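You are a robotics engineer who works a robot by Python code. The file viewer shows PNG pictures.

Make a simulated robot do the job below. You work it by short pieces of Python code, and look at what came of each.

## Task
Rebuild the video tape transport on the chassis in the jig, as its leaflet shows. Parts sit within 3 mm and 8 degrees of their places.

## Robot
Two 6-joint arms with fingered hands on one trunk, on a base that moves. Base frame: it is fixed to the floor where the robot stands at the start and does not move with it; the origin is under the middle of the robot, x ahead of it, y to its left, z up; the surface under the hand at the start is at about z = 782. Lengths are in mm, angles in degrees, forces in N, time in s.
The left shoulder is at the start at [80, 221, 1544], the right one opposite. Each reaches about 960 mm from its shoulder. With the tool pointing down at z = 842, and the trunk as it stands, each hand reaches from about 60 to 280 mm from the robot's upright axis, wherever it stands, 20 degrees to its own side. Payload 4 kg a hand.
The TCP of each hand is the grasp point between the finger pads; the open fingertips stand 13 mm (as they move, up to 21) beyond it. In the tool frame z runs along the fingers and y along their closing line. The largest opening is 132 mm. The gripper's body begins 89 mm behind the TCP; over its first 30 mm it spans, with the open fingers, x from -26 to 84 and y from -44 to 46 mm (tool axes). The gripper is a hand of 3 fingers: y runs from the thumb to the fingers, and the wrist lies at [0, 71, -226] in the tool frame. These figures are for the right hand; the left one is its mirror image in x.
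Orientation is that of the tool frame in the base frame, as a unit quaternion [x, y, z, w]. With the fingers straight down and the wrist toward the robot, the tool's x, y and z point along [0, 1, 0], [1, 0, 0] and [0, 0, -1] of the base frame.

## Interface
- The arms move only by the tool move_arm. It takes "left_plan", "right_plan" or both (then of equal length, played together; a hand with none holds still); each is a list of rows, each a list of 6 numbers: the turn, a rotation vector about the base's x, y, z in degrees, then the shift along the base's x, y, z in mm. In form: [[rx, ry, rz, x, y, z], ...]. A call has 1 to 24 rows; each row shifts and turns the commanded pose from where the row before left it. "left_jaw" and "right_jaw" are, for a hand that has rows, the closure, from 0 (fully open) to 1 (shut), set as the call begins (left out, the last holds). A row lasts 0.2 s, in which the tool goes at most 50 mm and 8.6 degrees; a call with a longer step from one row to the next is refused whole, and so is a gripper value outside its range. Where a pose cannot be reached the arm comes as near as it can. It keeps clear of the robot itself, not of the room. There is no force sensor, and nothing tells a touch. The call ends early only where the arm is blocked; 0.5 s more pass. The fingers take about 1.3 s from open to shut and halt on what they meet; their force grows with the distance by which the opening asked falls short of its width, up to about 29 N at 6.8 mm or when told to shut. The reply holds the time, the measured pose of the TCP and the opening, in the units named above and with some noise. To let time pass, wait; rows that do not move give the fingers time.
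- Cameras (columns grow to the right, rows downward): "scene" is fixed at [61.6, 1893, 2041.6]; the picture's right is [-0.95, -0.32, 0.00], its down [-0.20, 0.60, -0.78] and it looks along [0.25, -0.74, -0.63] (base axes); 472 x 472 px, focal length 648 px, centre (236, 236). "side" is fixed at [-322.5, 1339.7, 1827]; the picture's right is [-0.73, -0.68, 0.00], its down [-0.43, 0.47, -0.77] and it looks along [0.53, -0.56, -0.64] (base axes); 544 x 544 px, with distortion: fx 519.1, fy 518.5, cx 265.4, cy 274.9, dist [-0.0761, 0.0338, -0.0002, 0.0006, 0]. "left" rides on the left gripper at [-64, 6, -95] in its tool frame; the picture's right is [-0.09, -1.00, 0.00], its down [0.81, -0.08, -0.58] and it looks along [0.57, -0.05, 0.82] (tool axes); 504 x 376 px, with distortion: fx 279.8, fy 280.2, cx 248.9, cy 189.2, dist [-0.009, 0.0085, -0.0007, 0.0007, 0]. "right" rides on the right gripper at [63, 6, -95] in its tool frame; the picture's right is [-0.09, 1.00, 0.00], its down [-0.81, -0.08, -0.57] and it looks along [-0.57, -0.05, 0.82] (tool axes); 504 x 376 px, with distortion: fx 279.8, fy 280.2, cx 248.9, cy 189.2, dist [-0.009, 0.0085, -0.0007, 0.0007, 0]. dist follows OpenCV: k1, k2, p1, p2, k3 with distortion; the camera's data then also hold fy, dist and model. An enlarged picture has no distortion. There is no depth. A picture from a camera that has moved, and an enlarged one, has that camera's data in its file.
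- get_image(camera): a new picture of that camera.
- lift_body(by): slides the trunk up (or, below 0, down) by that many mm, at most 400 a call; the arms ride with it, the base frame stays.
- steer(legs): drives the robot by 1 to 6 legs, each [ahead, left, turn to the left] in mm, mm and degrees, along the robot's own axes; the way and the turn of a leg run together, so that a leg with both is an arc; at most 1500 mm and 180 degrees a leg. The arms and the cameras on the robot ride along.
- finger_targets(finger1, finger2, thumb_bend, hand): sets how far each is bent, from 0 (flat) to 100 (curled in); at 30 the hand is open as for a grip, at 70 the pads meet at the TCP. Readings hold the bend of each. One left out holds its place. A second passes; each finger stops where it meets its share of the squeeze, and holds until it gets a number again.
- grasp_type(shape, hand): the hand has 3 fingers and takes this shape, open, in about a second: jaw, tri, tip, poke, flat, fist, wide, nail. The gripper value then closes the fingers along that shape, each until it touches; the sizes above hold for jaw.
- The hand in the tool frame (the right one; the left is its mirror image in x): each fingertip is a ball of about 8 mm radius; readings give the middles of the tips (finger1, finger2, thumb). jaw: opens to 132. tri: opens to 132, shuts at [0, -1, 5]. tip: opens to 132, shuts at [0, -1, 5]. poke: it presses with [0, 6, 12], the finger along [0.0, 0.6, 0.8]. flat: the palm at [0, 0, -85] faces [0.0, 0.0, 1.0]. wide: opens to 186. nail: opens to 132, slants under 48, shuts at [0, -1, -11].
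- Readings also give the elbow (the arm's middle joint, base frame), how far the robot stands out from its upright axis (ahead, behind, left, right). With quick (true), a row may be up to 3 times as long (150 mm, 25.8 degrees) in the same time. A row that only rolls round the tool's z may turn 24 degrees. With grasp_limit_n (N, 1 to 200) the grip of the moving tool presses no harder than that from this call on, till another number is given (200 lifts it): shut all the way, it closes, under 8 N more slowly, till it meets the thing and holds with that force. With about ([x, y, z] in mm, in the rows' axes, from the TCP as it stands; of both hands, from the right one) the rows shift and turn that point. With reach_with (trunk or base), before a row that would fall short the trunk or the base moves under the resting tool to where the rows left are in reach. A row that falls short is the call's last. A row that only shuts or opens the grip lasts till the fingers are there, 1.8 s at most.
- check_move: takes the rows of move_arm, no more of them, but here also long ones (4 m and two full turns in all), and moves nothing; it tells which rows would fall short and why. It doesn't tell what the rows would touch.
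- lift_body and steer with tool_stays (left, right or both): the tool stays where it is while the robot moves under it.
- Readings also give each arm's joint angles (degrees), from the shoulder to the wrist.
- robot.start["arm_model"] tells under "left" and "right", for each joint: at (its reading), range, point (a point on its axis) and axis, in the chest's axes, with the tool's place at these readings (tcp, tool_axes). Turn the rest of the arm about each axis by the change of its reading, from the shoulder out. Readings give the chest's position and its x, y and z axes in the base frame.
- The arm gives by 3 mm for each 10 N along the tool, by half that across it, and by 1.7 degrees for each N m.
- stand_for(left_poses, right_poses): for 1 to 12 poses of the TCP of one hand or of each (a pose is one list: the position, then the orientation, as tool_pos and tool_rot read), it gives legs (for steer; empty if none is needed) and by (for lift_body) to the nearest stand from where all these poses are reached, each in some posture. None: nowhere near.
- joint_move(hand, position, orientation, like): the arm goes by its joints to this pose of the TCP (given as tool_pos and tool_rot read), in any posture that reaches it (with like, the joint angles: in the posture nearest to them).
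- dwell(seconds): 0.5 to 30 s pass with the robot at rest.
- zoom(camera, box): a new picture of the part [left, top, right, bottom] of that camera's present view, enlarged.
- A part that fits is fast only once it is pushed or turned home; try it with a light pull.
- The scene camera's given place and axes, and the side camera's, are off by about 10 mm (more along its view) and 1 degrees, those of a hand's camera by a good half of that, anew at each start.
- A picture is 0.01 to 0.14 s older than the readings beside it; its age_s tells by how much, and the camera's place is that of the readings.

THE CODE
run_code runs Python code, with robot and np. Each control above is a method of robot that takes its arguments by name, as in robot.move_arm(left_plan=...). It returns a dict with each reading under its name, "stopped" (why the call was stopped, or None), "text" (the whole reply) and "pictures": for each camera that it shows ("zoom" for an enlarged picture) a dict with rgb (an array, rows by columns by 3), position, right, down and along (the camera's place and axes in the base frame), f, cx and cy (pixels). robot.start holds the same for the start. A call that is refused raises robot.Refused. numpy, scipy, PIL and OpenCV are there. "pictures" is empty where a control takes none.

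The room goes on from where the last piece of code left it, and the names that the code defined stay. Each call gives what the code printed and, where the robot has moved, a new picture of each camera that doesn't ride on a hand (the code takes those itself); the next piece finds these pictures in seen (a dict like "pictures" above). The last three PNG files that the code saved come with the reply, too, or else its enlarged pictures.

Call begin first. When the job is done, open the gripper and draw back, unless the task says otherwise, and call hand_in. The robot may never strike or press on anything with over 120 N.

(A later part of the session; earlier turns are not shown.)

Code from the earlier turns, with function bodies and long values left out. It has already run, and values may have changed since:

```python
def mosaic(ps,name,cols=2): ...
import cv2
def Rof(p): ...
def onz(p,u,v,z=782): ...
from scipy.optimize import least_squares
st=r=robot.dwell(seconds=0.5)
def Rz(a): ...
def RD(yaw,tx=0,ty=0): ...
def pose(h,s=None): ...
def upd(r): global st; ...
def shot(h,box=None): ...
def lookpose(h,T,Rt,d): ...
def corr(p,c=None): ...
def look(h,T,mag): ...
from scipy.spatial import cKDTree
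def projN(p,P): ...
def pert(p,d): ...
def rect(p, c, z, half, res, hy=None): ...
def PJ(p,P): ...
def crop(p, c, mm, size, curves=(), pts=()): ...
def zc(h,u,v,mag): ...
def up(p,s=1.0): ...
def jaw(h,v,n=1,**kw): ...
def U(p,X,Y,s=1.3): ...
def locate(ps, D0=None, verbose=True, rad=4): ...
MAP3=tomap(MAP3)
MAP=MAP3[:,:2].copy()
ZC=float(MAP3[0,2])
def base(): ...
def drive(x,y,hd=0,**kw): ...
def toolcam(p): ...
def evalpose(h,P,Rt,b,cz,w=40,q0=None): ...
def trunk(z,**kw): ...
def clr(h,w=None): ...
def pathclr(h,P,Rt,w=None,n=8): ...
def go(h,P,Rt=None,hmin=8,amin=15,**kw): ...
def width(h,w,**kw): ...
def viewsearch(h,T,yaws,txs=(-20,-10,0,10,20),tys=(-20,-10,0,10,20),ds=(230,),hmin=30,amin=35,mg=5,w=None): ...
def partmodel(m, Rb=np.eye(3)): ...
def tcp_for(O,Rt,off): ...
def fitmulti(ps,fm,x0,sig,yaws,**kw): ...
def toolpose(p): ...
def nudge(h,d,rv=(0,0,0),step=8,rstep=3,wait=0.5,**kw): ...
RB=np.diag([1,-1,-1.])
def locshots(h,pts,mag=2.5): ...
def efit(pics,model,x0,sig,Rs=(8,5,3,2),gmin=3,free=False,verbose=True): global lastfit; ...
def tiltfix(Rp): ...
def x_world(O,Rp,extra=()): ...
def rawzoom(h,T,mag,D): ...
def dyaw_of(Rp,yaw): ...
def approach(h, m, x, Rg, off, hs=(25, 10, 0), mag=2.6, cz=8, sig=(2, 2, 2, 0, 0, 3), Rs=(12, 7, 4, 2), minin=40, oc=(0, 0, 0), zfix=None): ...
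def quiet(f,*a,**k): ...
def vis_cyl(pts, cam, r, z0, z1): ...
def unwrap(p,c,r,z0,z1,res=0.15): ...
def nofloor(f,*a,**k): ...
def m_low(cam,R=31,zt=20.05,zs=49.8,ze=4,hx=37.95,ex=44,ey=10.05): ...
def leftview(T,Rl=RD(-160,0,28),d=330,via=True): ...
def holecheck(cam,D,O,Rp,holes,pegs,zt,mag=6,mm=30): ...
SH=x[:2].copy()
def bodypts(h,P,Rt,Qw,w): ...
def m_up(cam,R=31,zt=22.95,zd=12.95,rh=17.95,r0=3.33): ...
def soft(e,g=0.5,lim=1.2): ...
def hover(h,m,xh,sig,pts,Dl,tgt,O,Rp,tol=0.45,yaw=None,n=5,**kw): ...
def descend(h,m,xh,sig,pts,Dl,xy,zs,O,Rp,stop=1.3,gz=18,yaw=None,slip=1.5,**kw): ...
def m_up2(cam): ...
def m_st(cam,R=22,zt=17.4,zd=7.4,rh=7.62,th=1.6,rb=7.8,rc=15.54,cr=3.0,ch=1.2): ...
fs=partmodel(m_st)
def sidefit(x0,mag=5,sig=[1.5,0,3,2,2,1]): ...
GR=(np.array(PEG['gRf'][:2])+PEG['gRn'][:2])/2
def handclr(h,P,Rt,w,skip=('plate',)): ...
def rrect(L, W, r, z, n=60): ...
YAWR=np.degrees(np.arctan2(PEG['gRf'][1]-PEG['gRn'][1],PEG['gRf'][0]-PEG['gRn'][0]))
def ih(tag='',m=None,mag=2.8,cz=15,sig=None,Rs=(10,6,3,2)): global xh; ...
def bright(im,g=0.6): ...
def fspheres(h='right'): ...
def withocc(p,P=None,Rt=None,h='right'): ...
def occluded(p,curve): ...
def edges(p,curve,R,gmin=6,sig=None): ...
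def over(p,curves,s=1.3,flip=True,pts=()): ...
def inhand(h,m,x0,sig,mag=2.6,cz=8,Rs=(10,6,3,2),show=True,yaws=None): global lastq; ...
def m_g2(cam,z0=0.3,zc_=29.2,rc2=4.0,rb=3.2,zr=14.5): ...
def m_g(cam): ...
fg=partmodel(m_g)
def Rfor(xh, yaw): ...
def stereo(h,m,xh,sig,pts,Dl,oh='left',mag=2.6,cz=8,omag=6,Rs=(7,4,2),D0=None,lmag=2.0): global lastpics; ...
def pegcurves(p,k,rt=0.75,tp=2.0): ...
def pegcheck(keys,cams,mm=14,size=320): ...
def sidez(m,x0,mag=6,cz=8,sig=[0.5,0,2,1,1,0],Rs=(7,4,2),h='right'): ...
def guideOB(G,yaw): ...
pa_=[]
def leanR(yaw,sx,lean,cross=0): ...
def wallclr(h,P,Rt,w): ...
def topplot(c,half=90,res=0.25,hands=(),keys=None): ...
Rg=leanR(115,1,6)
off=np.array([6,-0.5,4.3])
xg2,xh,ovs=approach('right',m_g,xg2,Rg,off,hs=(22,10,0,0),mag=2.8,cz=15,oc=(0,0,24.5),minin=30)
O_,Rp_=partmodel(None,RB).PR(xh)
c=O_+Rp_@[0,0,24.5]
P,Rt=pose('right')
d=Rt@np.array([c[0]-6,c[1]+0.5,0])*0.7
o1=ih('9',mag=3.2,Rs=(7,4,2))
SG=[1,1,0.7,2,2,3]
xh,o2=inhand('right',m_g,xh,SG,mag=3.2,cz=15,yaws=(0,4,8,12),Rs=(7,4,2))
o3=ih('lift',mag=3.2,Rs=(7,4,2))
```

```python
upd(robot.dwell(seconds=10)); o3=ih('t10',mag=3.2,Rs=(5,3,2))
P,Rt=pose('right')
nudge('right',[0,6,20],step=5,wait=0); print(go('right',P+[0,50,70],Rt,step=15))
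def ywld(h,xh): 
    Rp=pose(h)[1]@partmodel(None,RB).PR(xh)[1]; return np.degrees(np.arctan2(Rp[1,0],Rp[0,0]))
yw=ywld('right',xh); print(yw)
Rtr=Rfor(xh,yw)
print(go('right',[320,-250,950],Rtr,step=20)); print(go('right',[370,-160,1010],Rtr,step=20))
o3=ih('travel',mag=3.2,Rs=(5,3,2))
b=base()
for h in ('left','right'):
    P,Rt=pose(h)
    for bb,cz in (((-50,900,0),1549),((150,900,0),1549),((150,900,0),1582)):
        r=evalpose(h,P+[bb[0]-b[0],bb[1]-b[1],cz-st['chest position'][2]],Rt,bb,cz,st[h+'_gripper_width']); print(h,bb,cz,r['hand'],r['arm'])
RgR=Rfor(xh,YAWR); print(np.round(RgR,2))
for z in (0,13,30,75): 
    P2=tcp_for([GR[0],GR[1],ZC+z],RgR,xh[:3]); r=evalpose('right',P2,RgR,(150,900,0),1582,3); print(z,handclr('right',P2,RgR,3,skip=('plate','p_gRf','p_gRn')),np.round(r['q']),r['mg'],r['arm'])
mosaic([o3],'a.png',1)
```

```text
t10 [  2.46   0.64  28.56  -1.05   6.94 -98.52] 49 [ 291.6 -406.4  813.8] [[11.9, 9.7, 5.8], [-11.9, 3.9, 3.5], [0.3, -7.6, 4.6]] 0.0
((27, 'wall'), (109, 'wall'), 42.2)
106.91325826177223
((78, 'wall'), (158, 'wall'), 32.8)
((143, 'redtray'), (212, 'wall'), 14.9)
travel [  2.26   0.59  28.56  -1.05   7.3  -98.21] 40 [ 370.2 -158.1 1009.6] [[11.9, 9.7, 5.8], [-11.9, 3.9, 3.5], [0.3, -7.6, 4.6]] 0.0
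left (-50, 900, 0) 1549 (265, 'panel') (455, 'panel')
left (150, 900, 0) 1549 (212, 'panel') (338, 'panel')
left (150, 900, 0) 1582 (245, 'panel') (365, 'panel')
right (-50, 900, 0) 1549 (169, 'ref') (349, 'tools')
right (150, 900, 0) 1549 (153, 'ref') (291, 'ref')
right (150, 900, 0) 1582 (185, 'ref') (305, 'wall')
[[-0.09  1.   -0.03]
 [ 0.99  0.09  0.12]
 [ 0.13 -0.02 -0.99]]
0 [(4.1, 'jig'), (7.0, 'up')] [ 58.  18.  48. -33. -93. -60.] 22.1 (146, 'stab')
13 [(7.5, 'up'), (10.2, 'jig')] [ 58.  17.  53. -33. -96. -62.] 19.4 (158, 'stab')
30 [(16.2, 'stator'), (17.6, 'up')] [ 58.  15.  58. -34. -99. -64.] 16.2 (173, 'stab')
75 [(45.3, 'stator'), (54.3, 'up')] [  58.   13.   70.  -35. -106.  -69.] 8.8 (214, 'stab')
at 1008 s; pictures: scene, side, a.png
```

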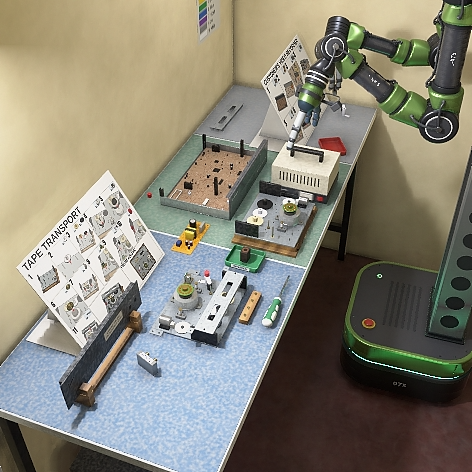

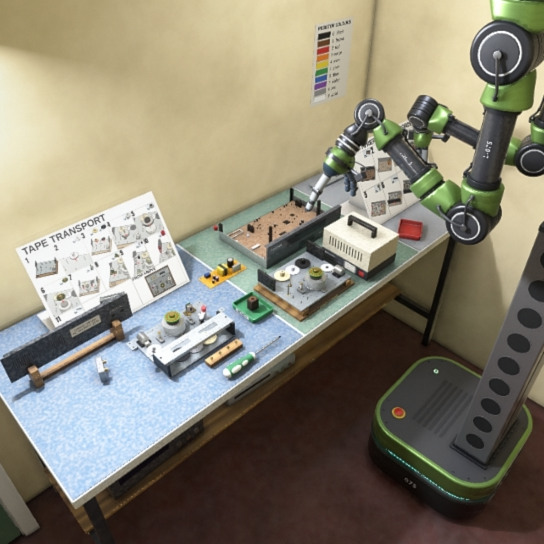

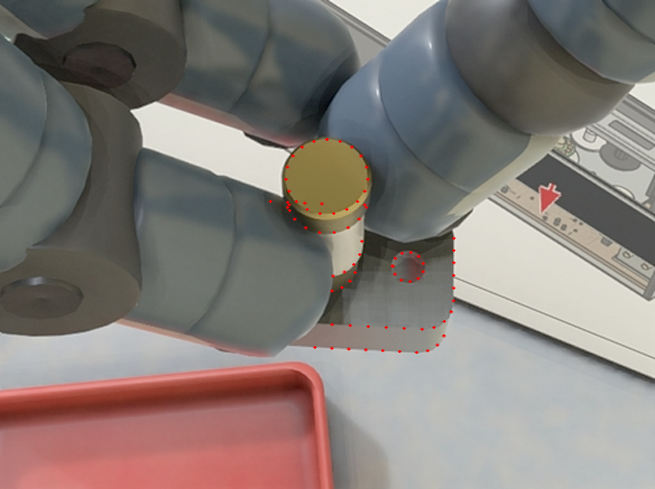

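```python
drive(-40,900); ih('d1',mag=3.2,Rs=(5,3,2))
drive(150,900); trunk(1581); ih('d2',mag=3.2,Rs=(5,3,2))
print(pose('right')[0])
RgR=Rfor(xh,YAWR)
way=[([470,560,1000],Rfor(xh,YAWR+70)),([410,400,950],Rfor(xh,YAWR+30)),(tcp_for([GR[0],GR[1],ZC+80],RgR,xh[:3]),RgR)]
for P,Rt in way:
    print(pathclr('right',P,Rt)); go('right',P,Rt,step=20,rstep=5)
o=ih('above',mag=3.2,Rs=(5,3,2))
print(np.round(st['right_joint angles']))
mosaic([o,up(shot('right'),1.3)],'a.png')
```

```text
base [-30.6 894.6  -1.2] [-30.3, 897.7, 1549.1]
d1 [  2.67   0.71  27.73  -1.14   7.47 -97.8 ] 45 [ 385.1  680.6 1008.2] [[11.9, 9.7, 5.8], [-11.9, 3.9, 3.5], [0.3, -7.6, 4.6]] 0.0
base [147.3 905.9   0.4] [146.8, 906.4, 1547.1]
chest [148.5, 906.2, 1581.9]
d2 [  2.69   0.75  27.53  -1.2    7.61 -98.06] 49 [ 568.8  698.6 1042.3] [[11.9, 9.7, 5.8], [-11.9, 3.9, 3.5], [0.3, -7.6, 4.6]] 0.0
[ 568.8  698.6 1042.3]
((142, 'jig'), (312, 'wall'), 10.3)
((63, 'stator'), (263, 'case'), 10.5)
((45, 'stator'), (216, 'stab'), 8.4)
above [  2.46   0.25  27.14  -0.47   7.82 -97.96] 38 [389.3 316.4 923.6] [[11.6, 8.7, 6.0], [-11.7, 3.0, 4.3], [0.3, -7.6, 4.6]] 0.0
[  59.   13.    0.   69.  -35. -107.  -69.]
at 1023 s; pictures: scene, side, a.png
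```

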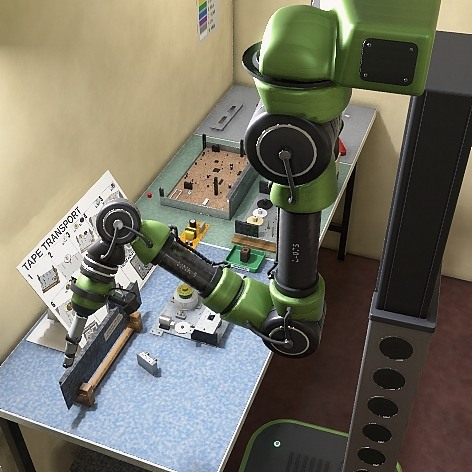

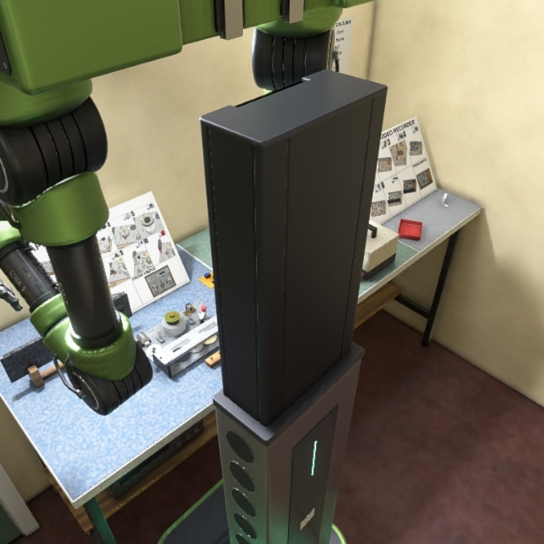

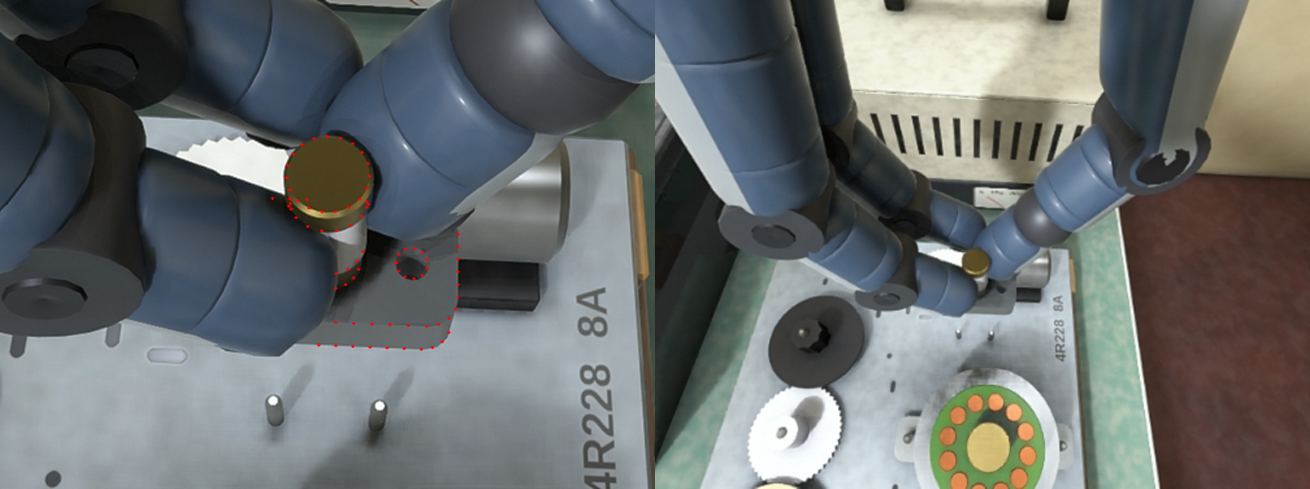

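```python
T=np.array([GR[0],GR[1],ZC+85]); print(st['right_elbow'])
for r in viewsearch('left',T,(-178,-165,-150),txs=(0,),tys=(20,30,38),ds=(400,470,540),hmin=50,amin=60,mg=5): 
    print(r,np.round(lookpose('left',T,RD(*r[:3]),r[3])))
```

```text
[292.0, 580.8, 1228.1]
(-178, 0, 20, 400, -84, 55, (203, 'jig'), (377, 'tools'), 24.5) [ 368.  554. 1064.]
(-178, 0, 20, 470, -84, 55, (259, 'ref'), (380, 'ref'), 24.9) [ 362.  611. 1105.]
(-178, 0, 20, 540, -84, 55, (296, 'ref'), (388, 'ref'), 20.3) [ 357.  668. 1145.]
(-178, 0, 30, 400, -85, 65, (175, 'jig'), (352, 'ref'), 25.3) [ 367.  579. 1021.]
(-178, 0, 30, 470, -85, 65, (203, 'ref'), (366, 'ref'), 25.9) [ 361.  642. 1051.]
(-178, 0, 30, 540, -85, 65, (233, 'ref'), (387, 'panel'), 26.8) [ 355.  705. 1081.]
(-178, 0, 38, 400, -85, 73, (148, 'ref'), (303, 'tools'), 25.9) [366. 593. 984.]
(-178, 0, 38, 470, -85, 73, (157, 'ref'), (324, 'tools'), 26.8) [ 361.  659. 1005.]
(-178, 0, 38, 540, -85, 73, (178, 'ref'), (352, 'ref'), 28.1) [ 355.  726. 1026.]
(-165, 0, 20, 400, -71, 55, (215, 'jig'), (389, 'tools'), 16.9) [ 316.  543. 1064.]
(-165, 0, 20, 470, -71, 55, (266, 'ref'), (394, 'ref'), 14.0) [ 298.  597. 1105.]
(-165, 0, 20, 540, -71, 55, (306, 'ref'), (395, 'ref'), 5.8) [ 279.  652. 1145.]
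(-165, 0, 30, 400, -72, 65, (191, 'jig'), (367, 'tools'), 15.0) [ 309.  567. 1021.]
(-165, 0, 30, 470, -72, 65, (214, 'ref'), (383, 'ref'), 12.0) [ 290.  627. 1051.]
(-165, 0, 30, 540, -72, 65, (249, 'ref'), (389, 'panel'), 8.0) [ 270.  687. 1081.]
(-165, 0, 38, 400, -72, 73, (156, 'ref'), (324, 'tools'), 13.4) [306. 581. 984.]
(-165, 0, 38, 470, -72, 73, (172, 'ref'), (351, 'tools'), 9.7) [ 285.  644. 1005.]
(-150, 0, 20, 400, -56, 55, (231, 'p_pinch'), (421, 'tools'), 10.3) [ 261.  516. 1064.]
(-150, 0, 30, 400, -57, 65, (197, 'tools'), (391, 'tools'), 6.4) [ 248.  538. 1021.]
at 1023 s; pictures: none, as the robot has not moved
```

```python
print(go('left',[480,950,1110],RD(-140,0,22)))
Rl=RD(-178,0,33); print(go('left',lookpose('left',T,Rl,540),Rl)); upd(robot.dwell(seconds=0.5))
fl,pl_=locshots('left',[[430,320,ZC],[370,425,ZC],[430,440,ZC]],5); Dl,n=locate(pl_,rad=8)
PTSR=[[440,305,ZC],[400,345,ZC],[440,345,ZC]]
KWR=dict(mag=3.2,cz=12,omag=6,lmag=2.4)
SG=[1,1,1,2,2,3]
xh=np.array([2.3,0.3,28.0,-0.6,7.4,-98.0])
for i in range(2):
    O,Rp,xh,ov,pb=stereo('right',m_g,xh,SG,PTSR,Dl,**KWR); print(O-[GR[0],GR[1],ZC],tiltfix(Rp),dyaw_of(Rp,YAWR),xh)
mosaic(ov+[up(shot('left'),1.3),crop(pb,O+[0,0,12],50,489,[c for c in fg(x_world(O,Rp),pb)][:2])[::-1,::-1]],'a.png')
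```

```text
((214, 'panel'), (384, 'panel'), 8.6)
((208, 'panel'), (392, 'panel'), 12.6)
locate n 16 D [-0.01  0.14 -0.05  0.23 -0.09 -0.62] rms 0.54 sd [0.2  0.15 0.24]
locate n 3 D [ 0.11  0.14 -0.12 -1.4   2.11 -0.18] rms 0.48 sd [0.3  0.33 0.37]
fit [389.37 323.02 895.91  -0.02   0.88  -3.16] inl 36 / 150 med 0.12 sd [0.07 0.13 0.42 0.12 0.13 0.3 ]
fit [389.36 322.95 895.77  -0.09   0.78  -3.28] inl 123 / 300 med 0.16 sd [0.04 0.04 0.03 0.1  0.13 0.27]
[-0.49  2.18 79.16] [ 0.09 -0.78  0.  ] 0.14003584224042243 [  2.15   0.08  27.87  -0.39   7.72 -98.04]
locate n 3 D [ 0.12  0.14 -0.12 -1.39  2.1  -0.14] rms 0.47 sd [0.3  0.33 0.37]
fit [389.45 323.02 896.    -0.     0.73  -3.01] inl 34 / 150 med 0.2 sd [0.06 0.12 0.39 0.17 0.13 0.42]
fit [389.36 322.91 895.76  -0.01   0.88  -3.4 ] inl 124 / 300 med 0.16 sd [0.04 0.05 0.03 0.09 0.1  0.29]
[-0.49  2.14 79.15] [ 0.01 -0.88  0.  ] 0.263070651140481 [  2.11   0.08  27.91  -0.3    7.64 -98.17]
at 1028 s; pictures: scene, side, a.png
```

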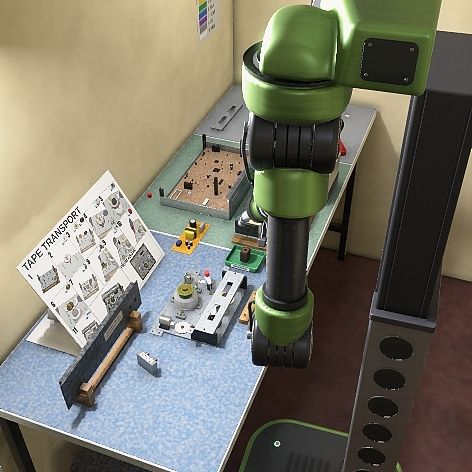

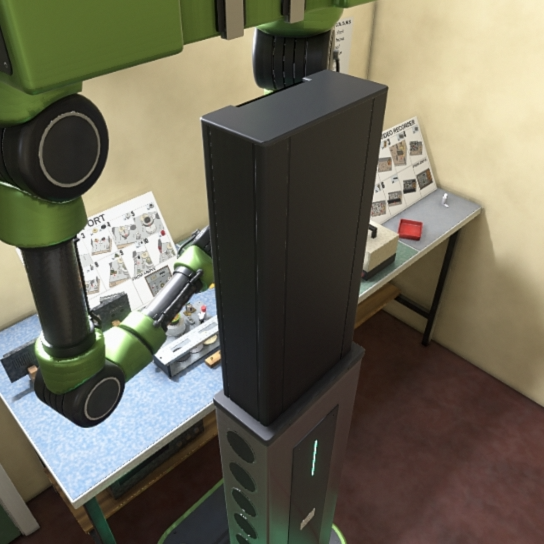

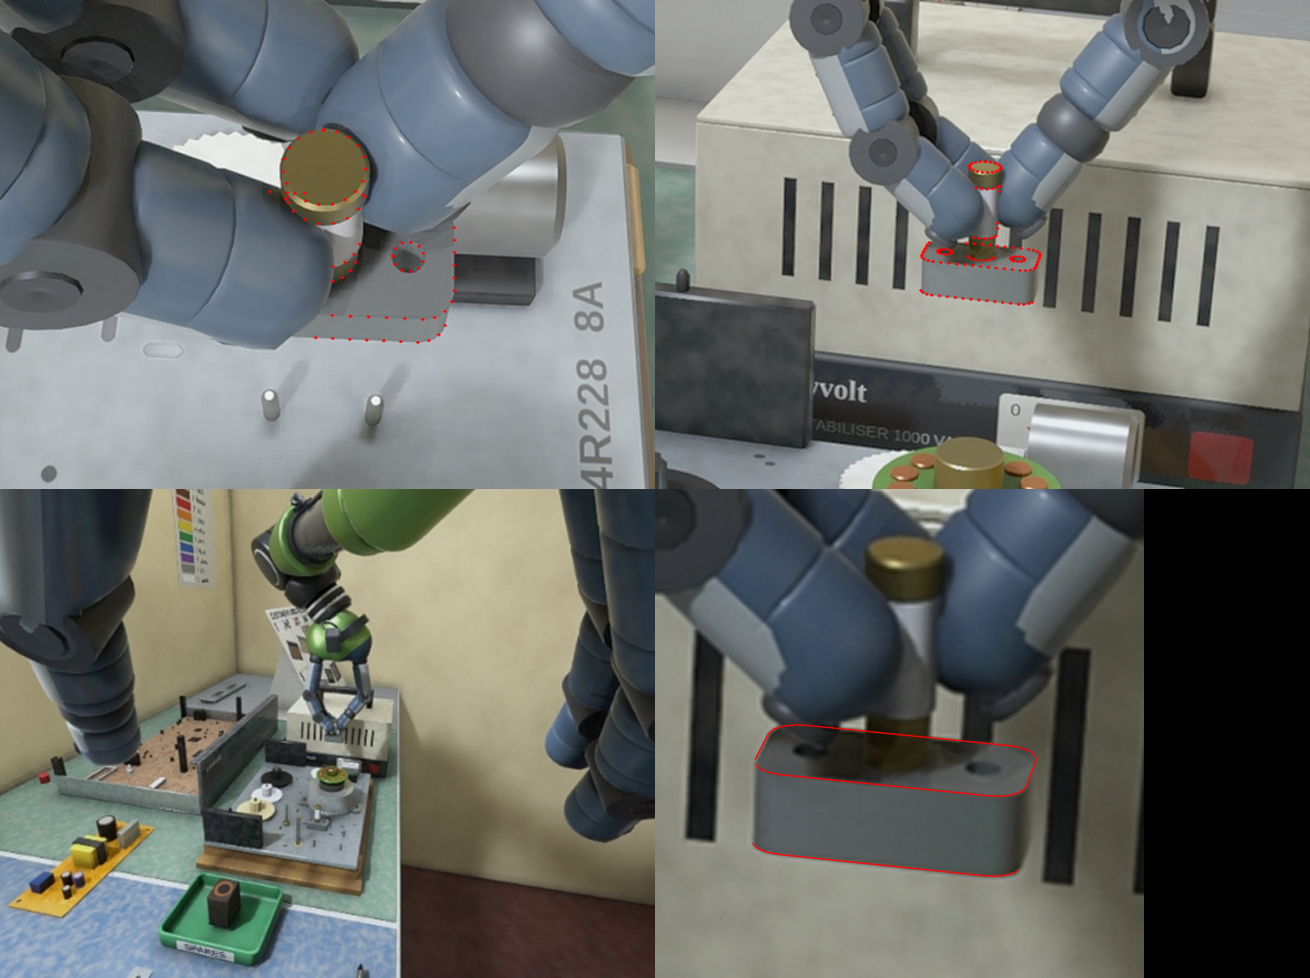

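```python
D=lastpics[2]
pa=rawzoom('right',[415,345,ZC],1.7,D); pb_=rawzoom('right',[365,320,ZC],3,D)
mosaic([over(pa,[],s=2.0,pts=MAP3),over(pb_,[c for k in ('gRf','gRn') for c in pegcurves(pb_,k)],s=2.0,pts=MAP3)],'a.png',cols=1)
```

```text
at 1028 s; pictures: a.png
```

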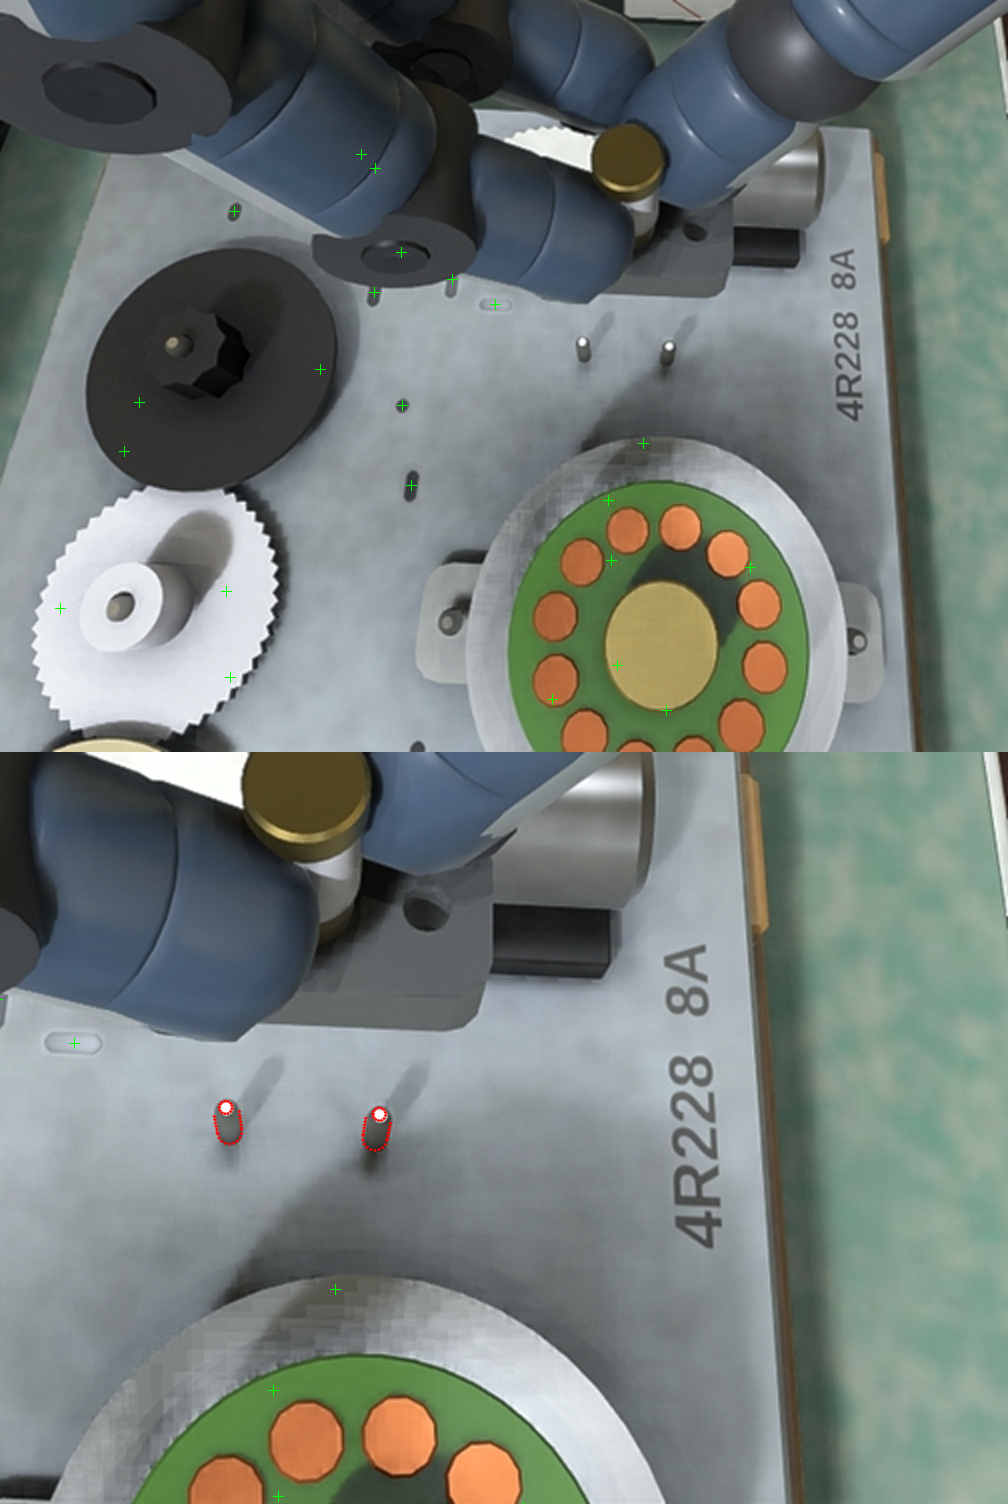

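```python
def gray(im): 
    g=np.log(cv2.cvtColor(im,cv2.COLOR_RGB2GRAY).astype(np.float32)+10); return cv2.GaussianBlur(g,(0,0),1.0)-cv2.GaussianBlur(g,(0,0),14)
RES=0.1
def mktemp(h,D,c,half,mag=4):
    p=rawzoom(h,c,mag,D); g=gray(rect(p,c,c[2],half+3,RES)); k=int(3/RES); return dict(c=np.array(c,float),half=half,g=g[k:-k,k:-k].copy())
def matchtemp(p,t,rad):
    c=t['c']; uv=PJ(p,c+np.array([[1,1,0],[1,-1,0],[-1,1,0],[-1,-1,0]])*t['half']); H,W=p['rgb'].shape[:2]
    if uv.min()<2 or uv[:,0].max()>W-3 or uv[:,1].max()>H-3: return None
    g=gray(rect(p,c,c[2],t['half']+rad,RES)); M=cv2.matchTemplate(g,t['g'],cv2.TM_CCOEFF_NORMED); _,mx,_,(j,i)=cv2.minMaxLoc(M)
    if mx<0.7 or min(i,j)<1 or i>M.shape[0]-2 or j>M.shape[1]-2: return None
    di=0.5*(M[i-1,j]-M[i+1,j])/(M[i-1,j]-2*M[i,j]+M[i+1,j]); dj=0.5*(M[i,j-1]-M[i,j+1])/(M[i,j-1]-2*M[i,j]+M[i,j+1])
    X=c+[rad-(i+di)*RES,rad-(j+dj)*RES,0]; return PJ(p,X)[0],mx
def tlocate(ps,TT,D0=None,rad=5):
    D=np.zeros(6) if D0 is None else np.array(D0,float)
    for r_ in (rad,2):
        ob=[]
        for p in ps:
            q=pert(p,D)
            for k,t in enumerate(TT):
                m=matchtemp(q,t,r_)
                if m: ob.append((p,k,m[0]))
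        def f(D): return np.r_[np.concatenate([(projN(pert(p,D),TT[k]['c'])[0]-uv)/(p['f']/2000) for p,k,uv in ob]),D[:3]/0.2,D[3:]/1.5]
        o=least_squares(f,D,loss='soft_l1',f_scale=1.5); D=o.x
    ids=sorted(set(k for _,k,_ in ob)); sd=np.sqrt(np.diag(np.linalg.inv(o.jac.T@o.jac)))
    print('locate n',len(ids),ids,'D',D,'rms',round(float(np.sqrt(np.mean(o.fun[:-6]**2))),2),'sd',sd[3:]); return D,len(ids)
# refine the reference pose with slots (wide) and the two peg tips
full,ps=locshots('right',[[470,300,ZC],[430,340,ZC],[430,400,ZC],[380,420,ZC]],2.4); Dref,n=locate(ps,D)
pst=rawzoom('right',[SH[0],SH[1],ZC+50],3,Dref); xst=fitmulti([pst],fs,np.r_[SH,ZC+42.6,0,0,167],[1,1,1.5,1,1,3],(0,),Rs=(7,4,2)); print('stator',xst[:3]-[SH[0],SH[1],ZC])
tx=[onz(*U(pb_,X,Y,2.0),ZC) for X,Y in ((690,980),(695,1095),(698,1200))]; print(np.round(tx,1))
coil=[np.r_[xst[:2]+15.54*np.array([np.cos(a),np.sin(a)]),xst[2]+8.7] for a in np.radians(xst[5]+30*np.arange(12)) if np.sin(a)<-0.45]
TT=[mktemp('right',Dref,c,6.5) for c in tx]+[mktemp('right',Dref,MAP3[cKDTree(MAP).query(q)[1]],4.5) for q in ((437,331),(434,346),(419,309),(480,287))]+[mktemp('right',Dref,c,4) for c in coil]
PTSR=[[365,315,ZC],[425,335,ZC],[385,360,ZC+50]]
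full,ps=locshots('right',PTSR,2.4); print(Dref); D,n=tlocate(ps,TT)
mosaic([np.dstack([np.clip(t['g']*250+128,0,255)]*3) for t in TT]+pegcheck(['gRf','gRn'],[('right',D)],size=260),'a.png',cols=5)
```

```text
locate n 3 D [ 0.11  0.13 -0.13 -1.38  2.12 -0.26] rms 0.75 sd [0.29 0.32 0.35]
best 129 / 234 [385.35 373.11 858.74  -0.38  -0.42 166.97]
stator [-0.09  0.19 42.13]
[[339.4 301.5 816.6]
 [340.4 316.4 816.6]
 [341.5 329.3 816.6]]
[ 0.11  0.13 -0.13 -1.38  2.12 -0.26]
locate n 11 [0, 1, 2, 3, 4, 5, 6, 7, 8, 9, 10] D [ 0.07  0.13 -0.12 -1.35  2.12 -0.22] rms 0.2 sd [0.06 0.05 0.11]
at 1028 s; pictures: a.png
```

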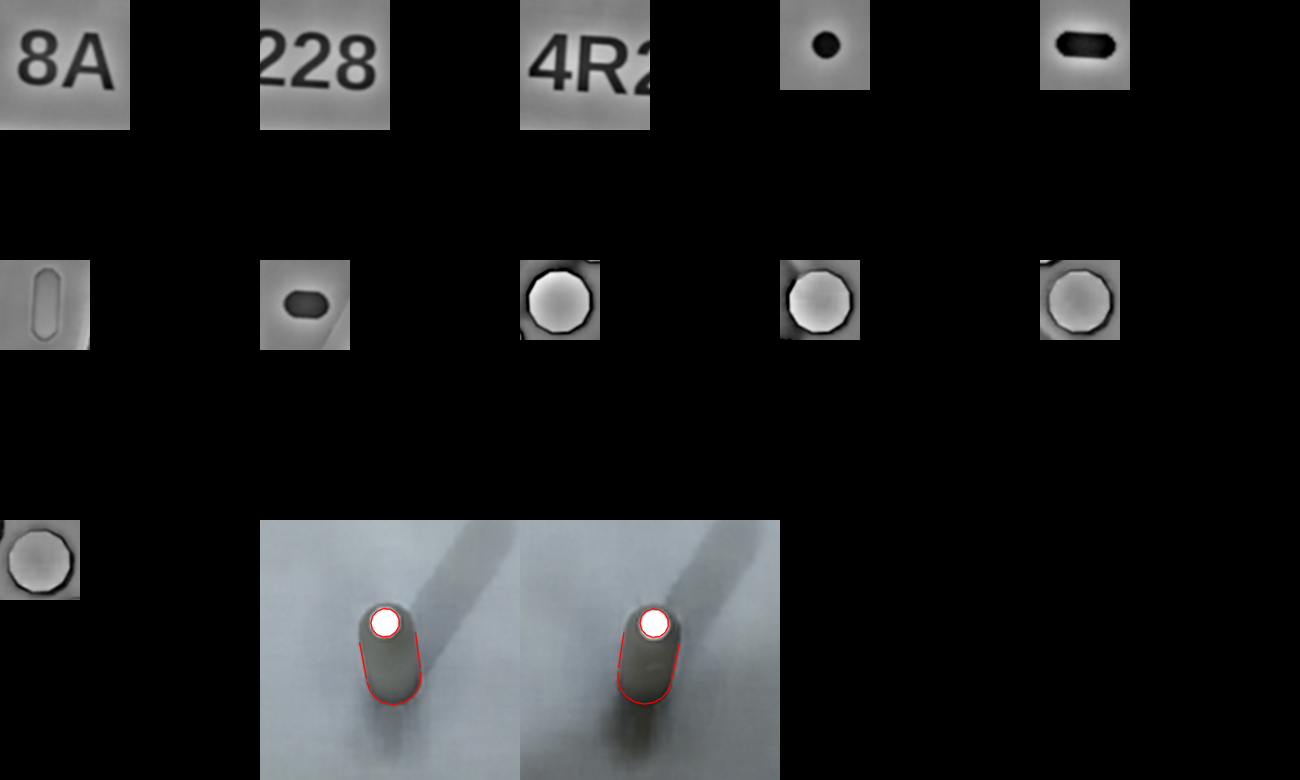

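```python
stereo2=stereo
def mono(h,m,xh,sig,pts,Dl=None,mag=2.6,cz=8,lmag=2.0,Rs=(6,3,2),omag=None,**k):
    sg=np.array(sig,float); sg[2]=0
    xh,ov=inhand(h,m,xh,sg,mag=mag,cz=cz,Rs=Rs); inl=lastfit['inl']
    full,ps=locshots(h,pts,lmag); D,n=tlocate(ps,TT); P,Rt=toolpose(pert(full,D))
    print('fit [] inl',inl)
    global lastpics; lastpics=(pert(full,D),None,D)
    O=P+Rt@xh[:3]; Rp=Rt@partmodel(None,RB).PR(xh)[1]
    return O,Rp,xh,[ov,over(pert(ps[1],D),[],pts=[t['c'] for t in TT])],None
def stereo(h,m,xh,sig,pts,Dl,**k): return mono(h,m,xh,sig,pts,**k) if Dl is None else stereo2(h,m,xh,sig,pts,Dl,**k)
O,Rp,xh,ov=quiet(hover,'right',m_g,xh,SG,PTSR,None,np.array([GR[0],GR[1],ZC+50]),O,Rp,yaw=YAWR,n=1,**KWR)
i1=pegcheck(['gRf','gRn'],[('right',lastpics[2])],size=320)
O,Rp,xh,ov=quiet(hover,'right',m_g,xh,SG,PTSR,None,np.array([GR[0],GR[1],ZC+32]),O,Rp,yaw=YAWR,n=1,**KWR)
i2=pegcheck(['gRf','gRn'],[('right',lastpics[2])],size=320)
print(xh)
mosaic(ov+[np.vstack([np.hstack(i1)[:244],np.hstack(i2)[:244]]),up(shot('right'),1.3)],'a.png')
```

```text
>> hover err [0.01 0.79 1.52] tilt [-0.6   0.43] dyaw 0.1 | inl 39 | ['locate n 9 ']
>> hover err [-0.14  0.32  1.4 ] tilt [-0.75  0.53] dyaw -0.56 | inl 37 | ['locate n 9 ']
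[  2.59   0.27  27.91  -1.29   6.7  -97.29]
at 1032 s; pictures: scene, side, a.png
```

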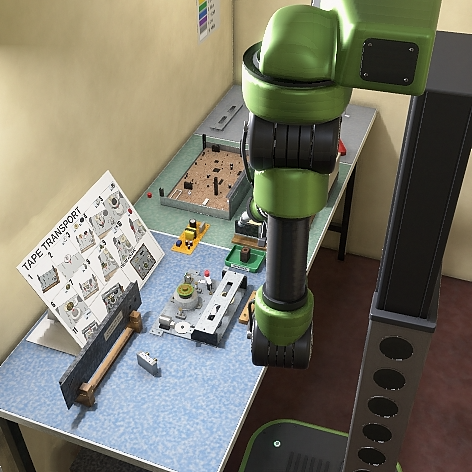

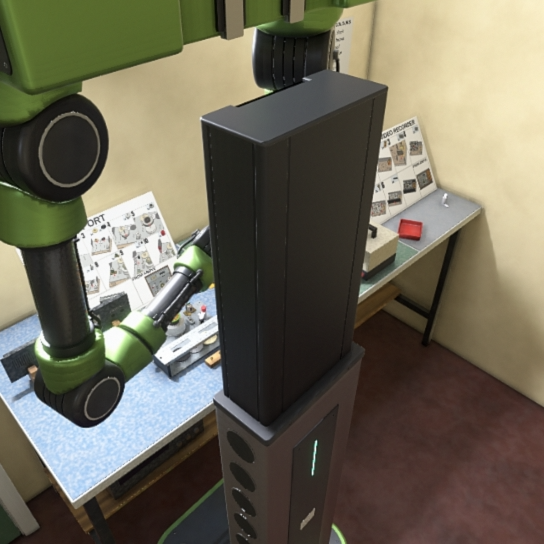

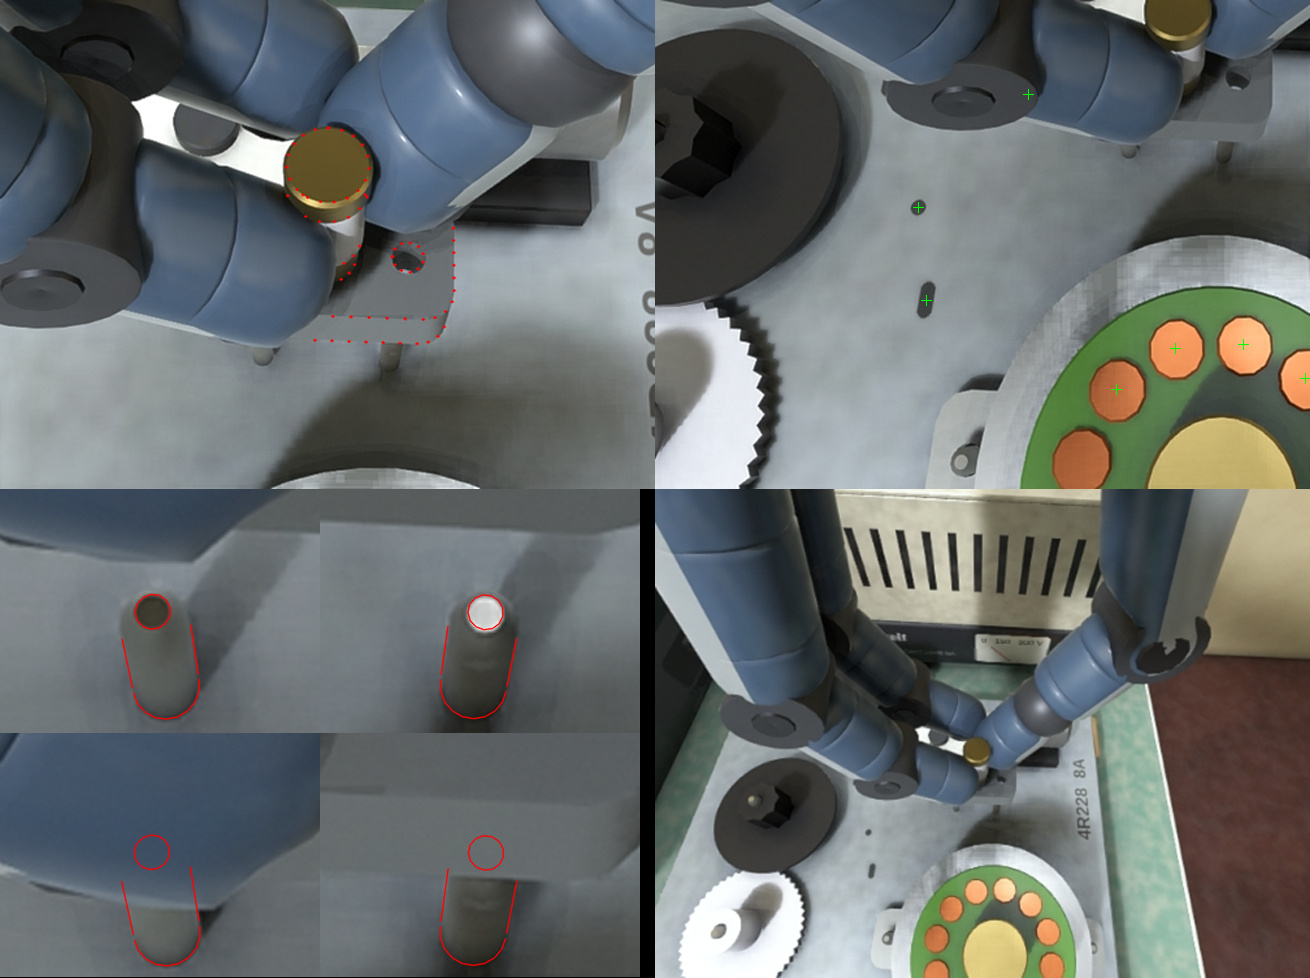

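```python
xh_st=np.array([2.13,0.08,27.89,-0.35,7.68,-98.1])
def partcam(q,xh):
    # tool-frame picture -> part frame
    O,Rp=partmodel(None,RB).PR(xh); r=dict(q); r['position']=Rp.T@(q['position']-O); r['right'],r['down'],r['along']=(Rp.T@Rof(q)).T; return r
def planeview(q,xh,z,half=18,res=0.06,c=(0,0)):
    im=rect(partcam(q,xh),c,z,half,res); return im
def drawon(im,cs,half=18,res=0.06,c=(0,0)):
    im=np.ascontiguousarray(bright(im,0.7))
    for cv_ in cs:
        uv=np.c_[(c[1]+half-cv_[:,1])/res,(c[0]+half-cv_[:,0])/res]
        for u,v in uv: cv2.circle(im,(int(u*16),int(v*16)),18,(255,0,0),-1,cv2.LINE_AA,4)
    return im
qn=toolcam(zc('right',255,165,3.0)); cs=m_g(np.array([0,50,100]))
mosaic([drawon(planeview(q,xh_st,9),[cs[0],cs[2],cs[3]]) for q in (toolcam(pb_),qn)]+[drawon(planeview(q,xh_st,31.85,9,0.03),[cs[4]],9,0.03) for q in (toolcam(pa),qn)],'a.png')
```

```text
at 1032 s; pictures: a.png
```

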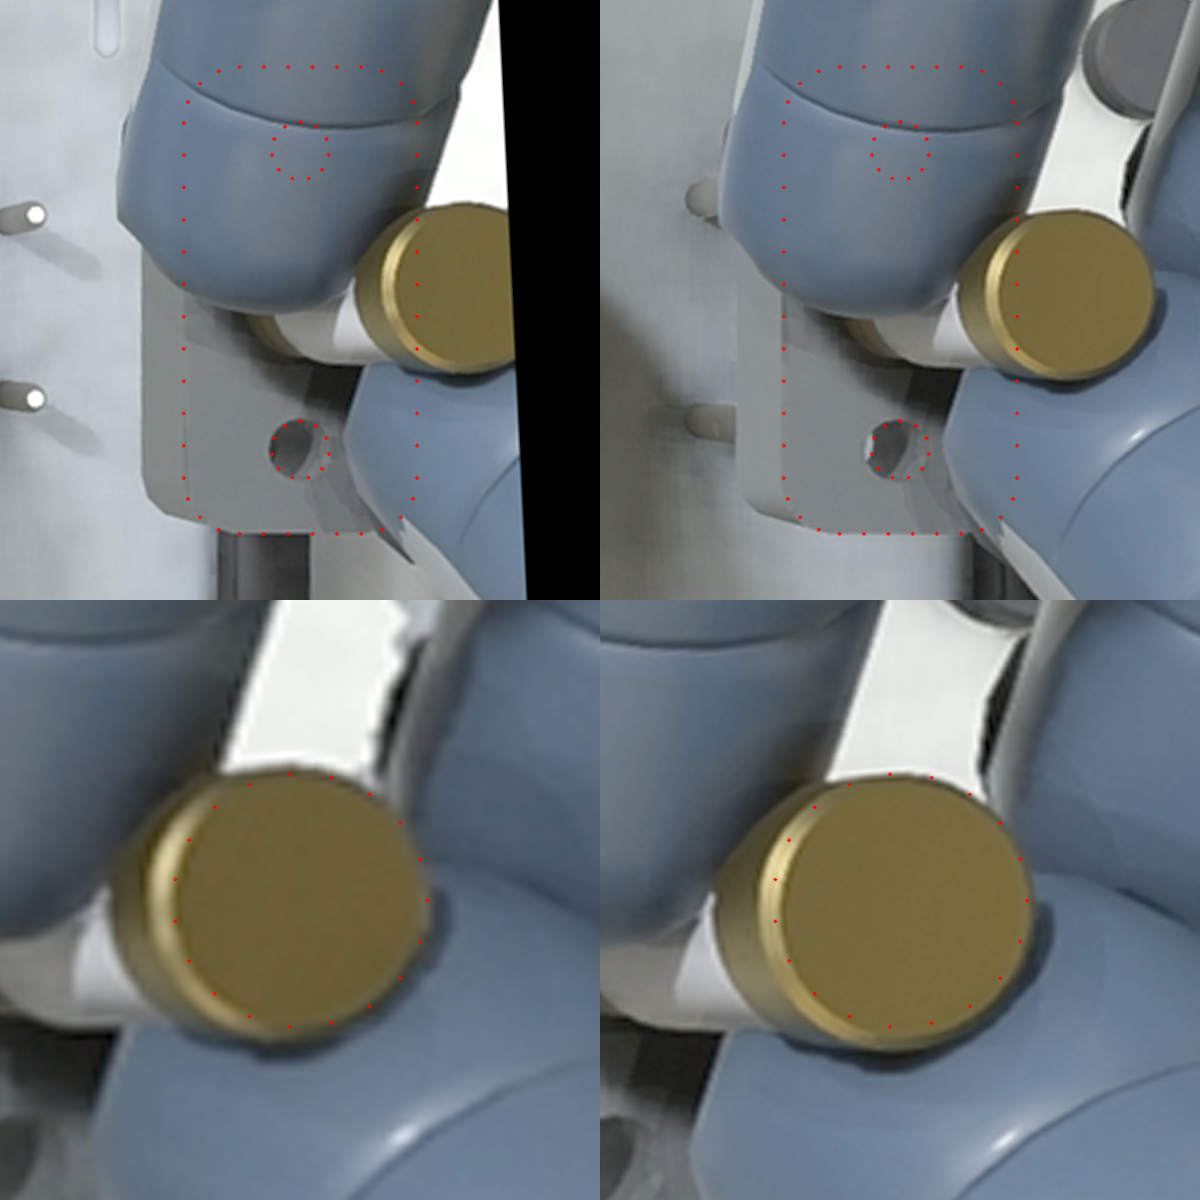

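```python
O,Rp,xh,ov=quiet(hover,'right',m_g,xh,SG,PTSR,None,np.array([GR[0],GR[1],ZC+19]),O,Rp,yaw=YAWR,n=1,**KWR)
O,Rp,xh,ov=quiet(hover,'right',m_g,xh,SG,PTSR,None,np.array([GR[0],GR[1],ZC+15]),O,Rp,yaw=YAWR,tol=0.35,n=5,**KWR)
print(O-[GR[0],GR[1],ZC],xh)
mosaic(ov+[up(shot('right'),1.3),up(look('left',[GR[0],GR[1],ZC+50],5),1.3)],'a.png')
```

```text
>> hover err [0.75 1.1  0.47] tilt [0.03 0.06] dyaw 0.4 | inl 34 | ['locate n 9 ']
>> hover err [-0.09  0.55  0.88] tilt [0.   0.04] dyaw 0.47 | inl 39 | ['locate n 9 ']
>> hover err [-0.42 -0.18 -0.13] tilt [0.82 0.19] dyaw 0.63 | inl 28 | ['locate n 9 ']
>> hover err [-0.03 -0.15  0.12] tilt [ 0.21 -0.47] dyaw 0.04 | inl 32 | ['locate n 9 ']
[-0.03 -0.15 15.12] [  2.28   0.02  27.91  -0.8    7.56 -98.43]
at 1037 s; pictures: scene, side, a.png
```

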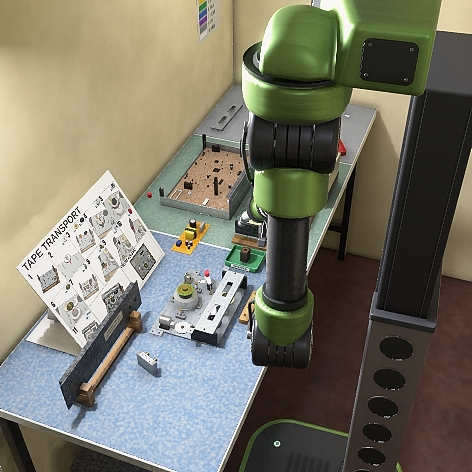

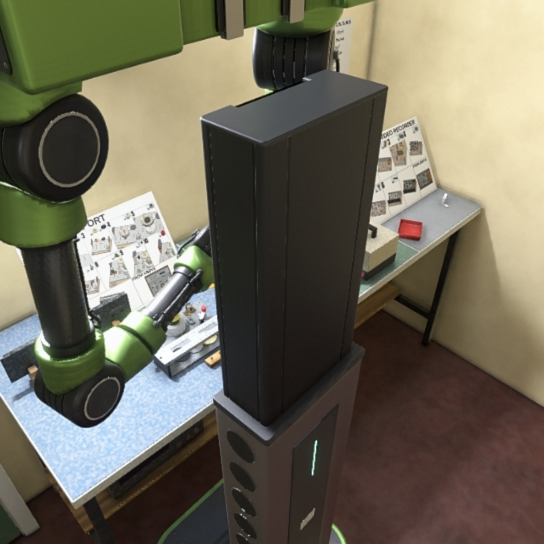

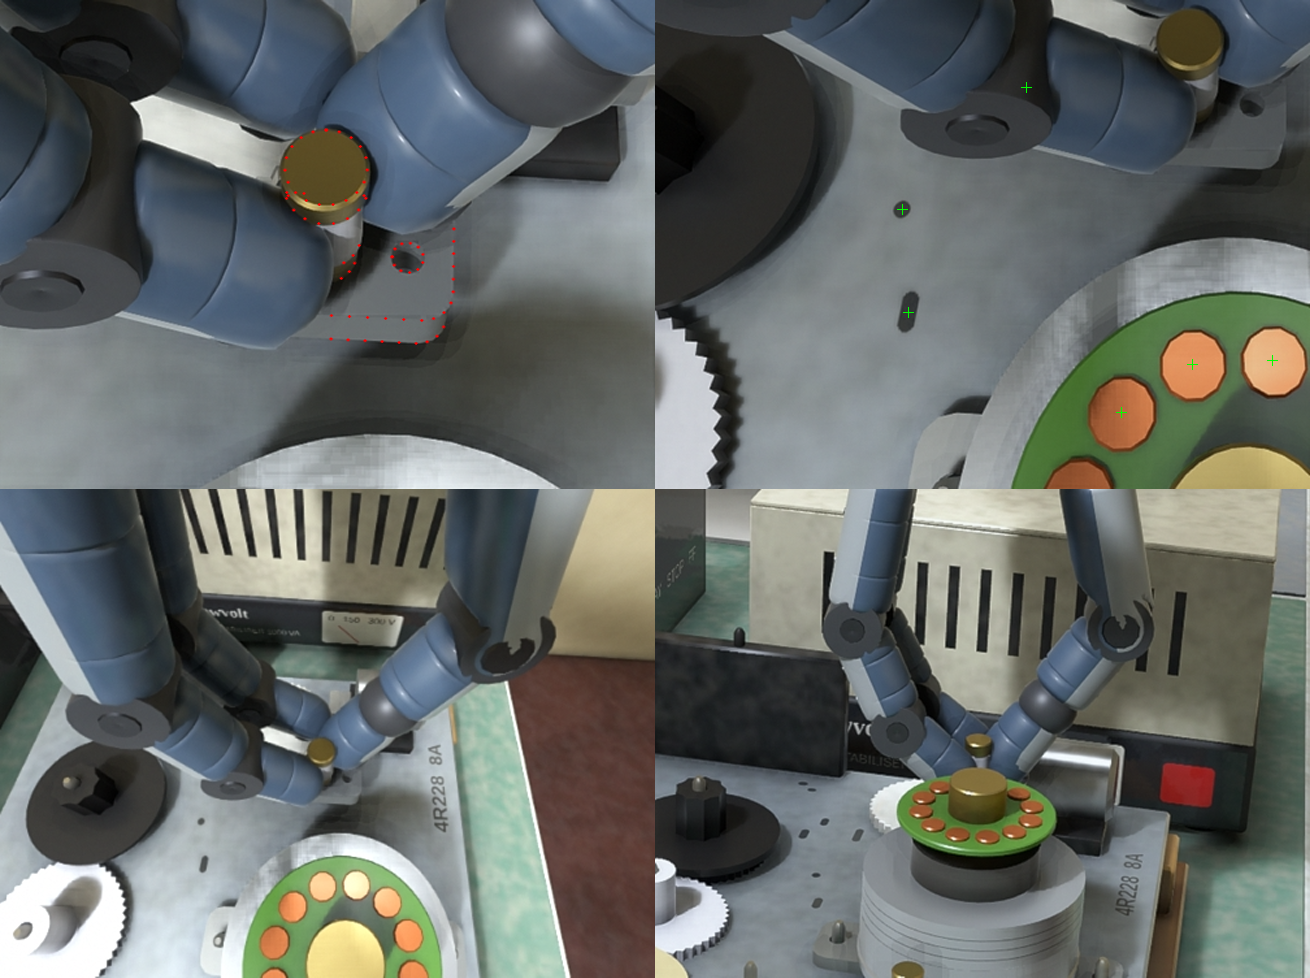

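```python
O,Rp,xh,ov=quiet(descend,'right',m_g,xh,SG,PTSR,None,GR,[ZC+13.3,ZC+11.6,ZC+10,ZC+7.5],O,Rp,stop=1.3,gz=0,yaw=YAWR,slip=0.8,**KWR)
print(O-[GR[0],GR[1],ZC],xh)
mosaic(ov,'a.png')
```

```text
>> z-target 0.31 z-ZC 13.61 err [ 0.23 -0.22] tilt [ 0.22 -0.7 ] dyaw 0.02 slip [ 0.02 -0.03  0.    0.24 -0.01 -0.01] | inl 32 | ['locate n 9 ']
>> z-target -0.35 z-ZC 11.25 err [-0.41 -0.26] tilt [-0.21 -0.94] dyaw -0.15 slip [ 0.2  -0.07  0.    0.19 -0.44  0.16] | inl 38 | ['locate n 9 ']
>> z-target -0.72 z-ZC 9.28 err [-0.48  0.03] tilt [ 0.19 -0.74] dyaw -0.24 slip [-0.21  0.06  0.   -0.16  0.41  0.11] | inl 43 | ['locate n 9 ']
>> z-target 0.73 z-ZC 8.23 err [0.13 0.05] tilt [ 0.2  -0.77] dyaw -0.1 slip [ 0.   -0.03  0.    0.03  0.   -0.14] | inl 42 | ['locate n 9 ']
[0.13 0.05 8.23] [  2.29  -0.06  27.91  -0.5    7.52 -98.3 ]
at 1041 s; pictures: scene, side, a.png
```

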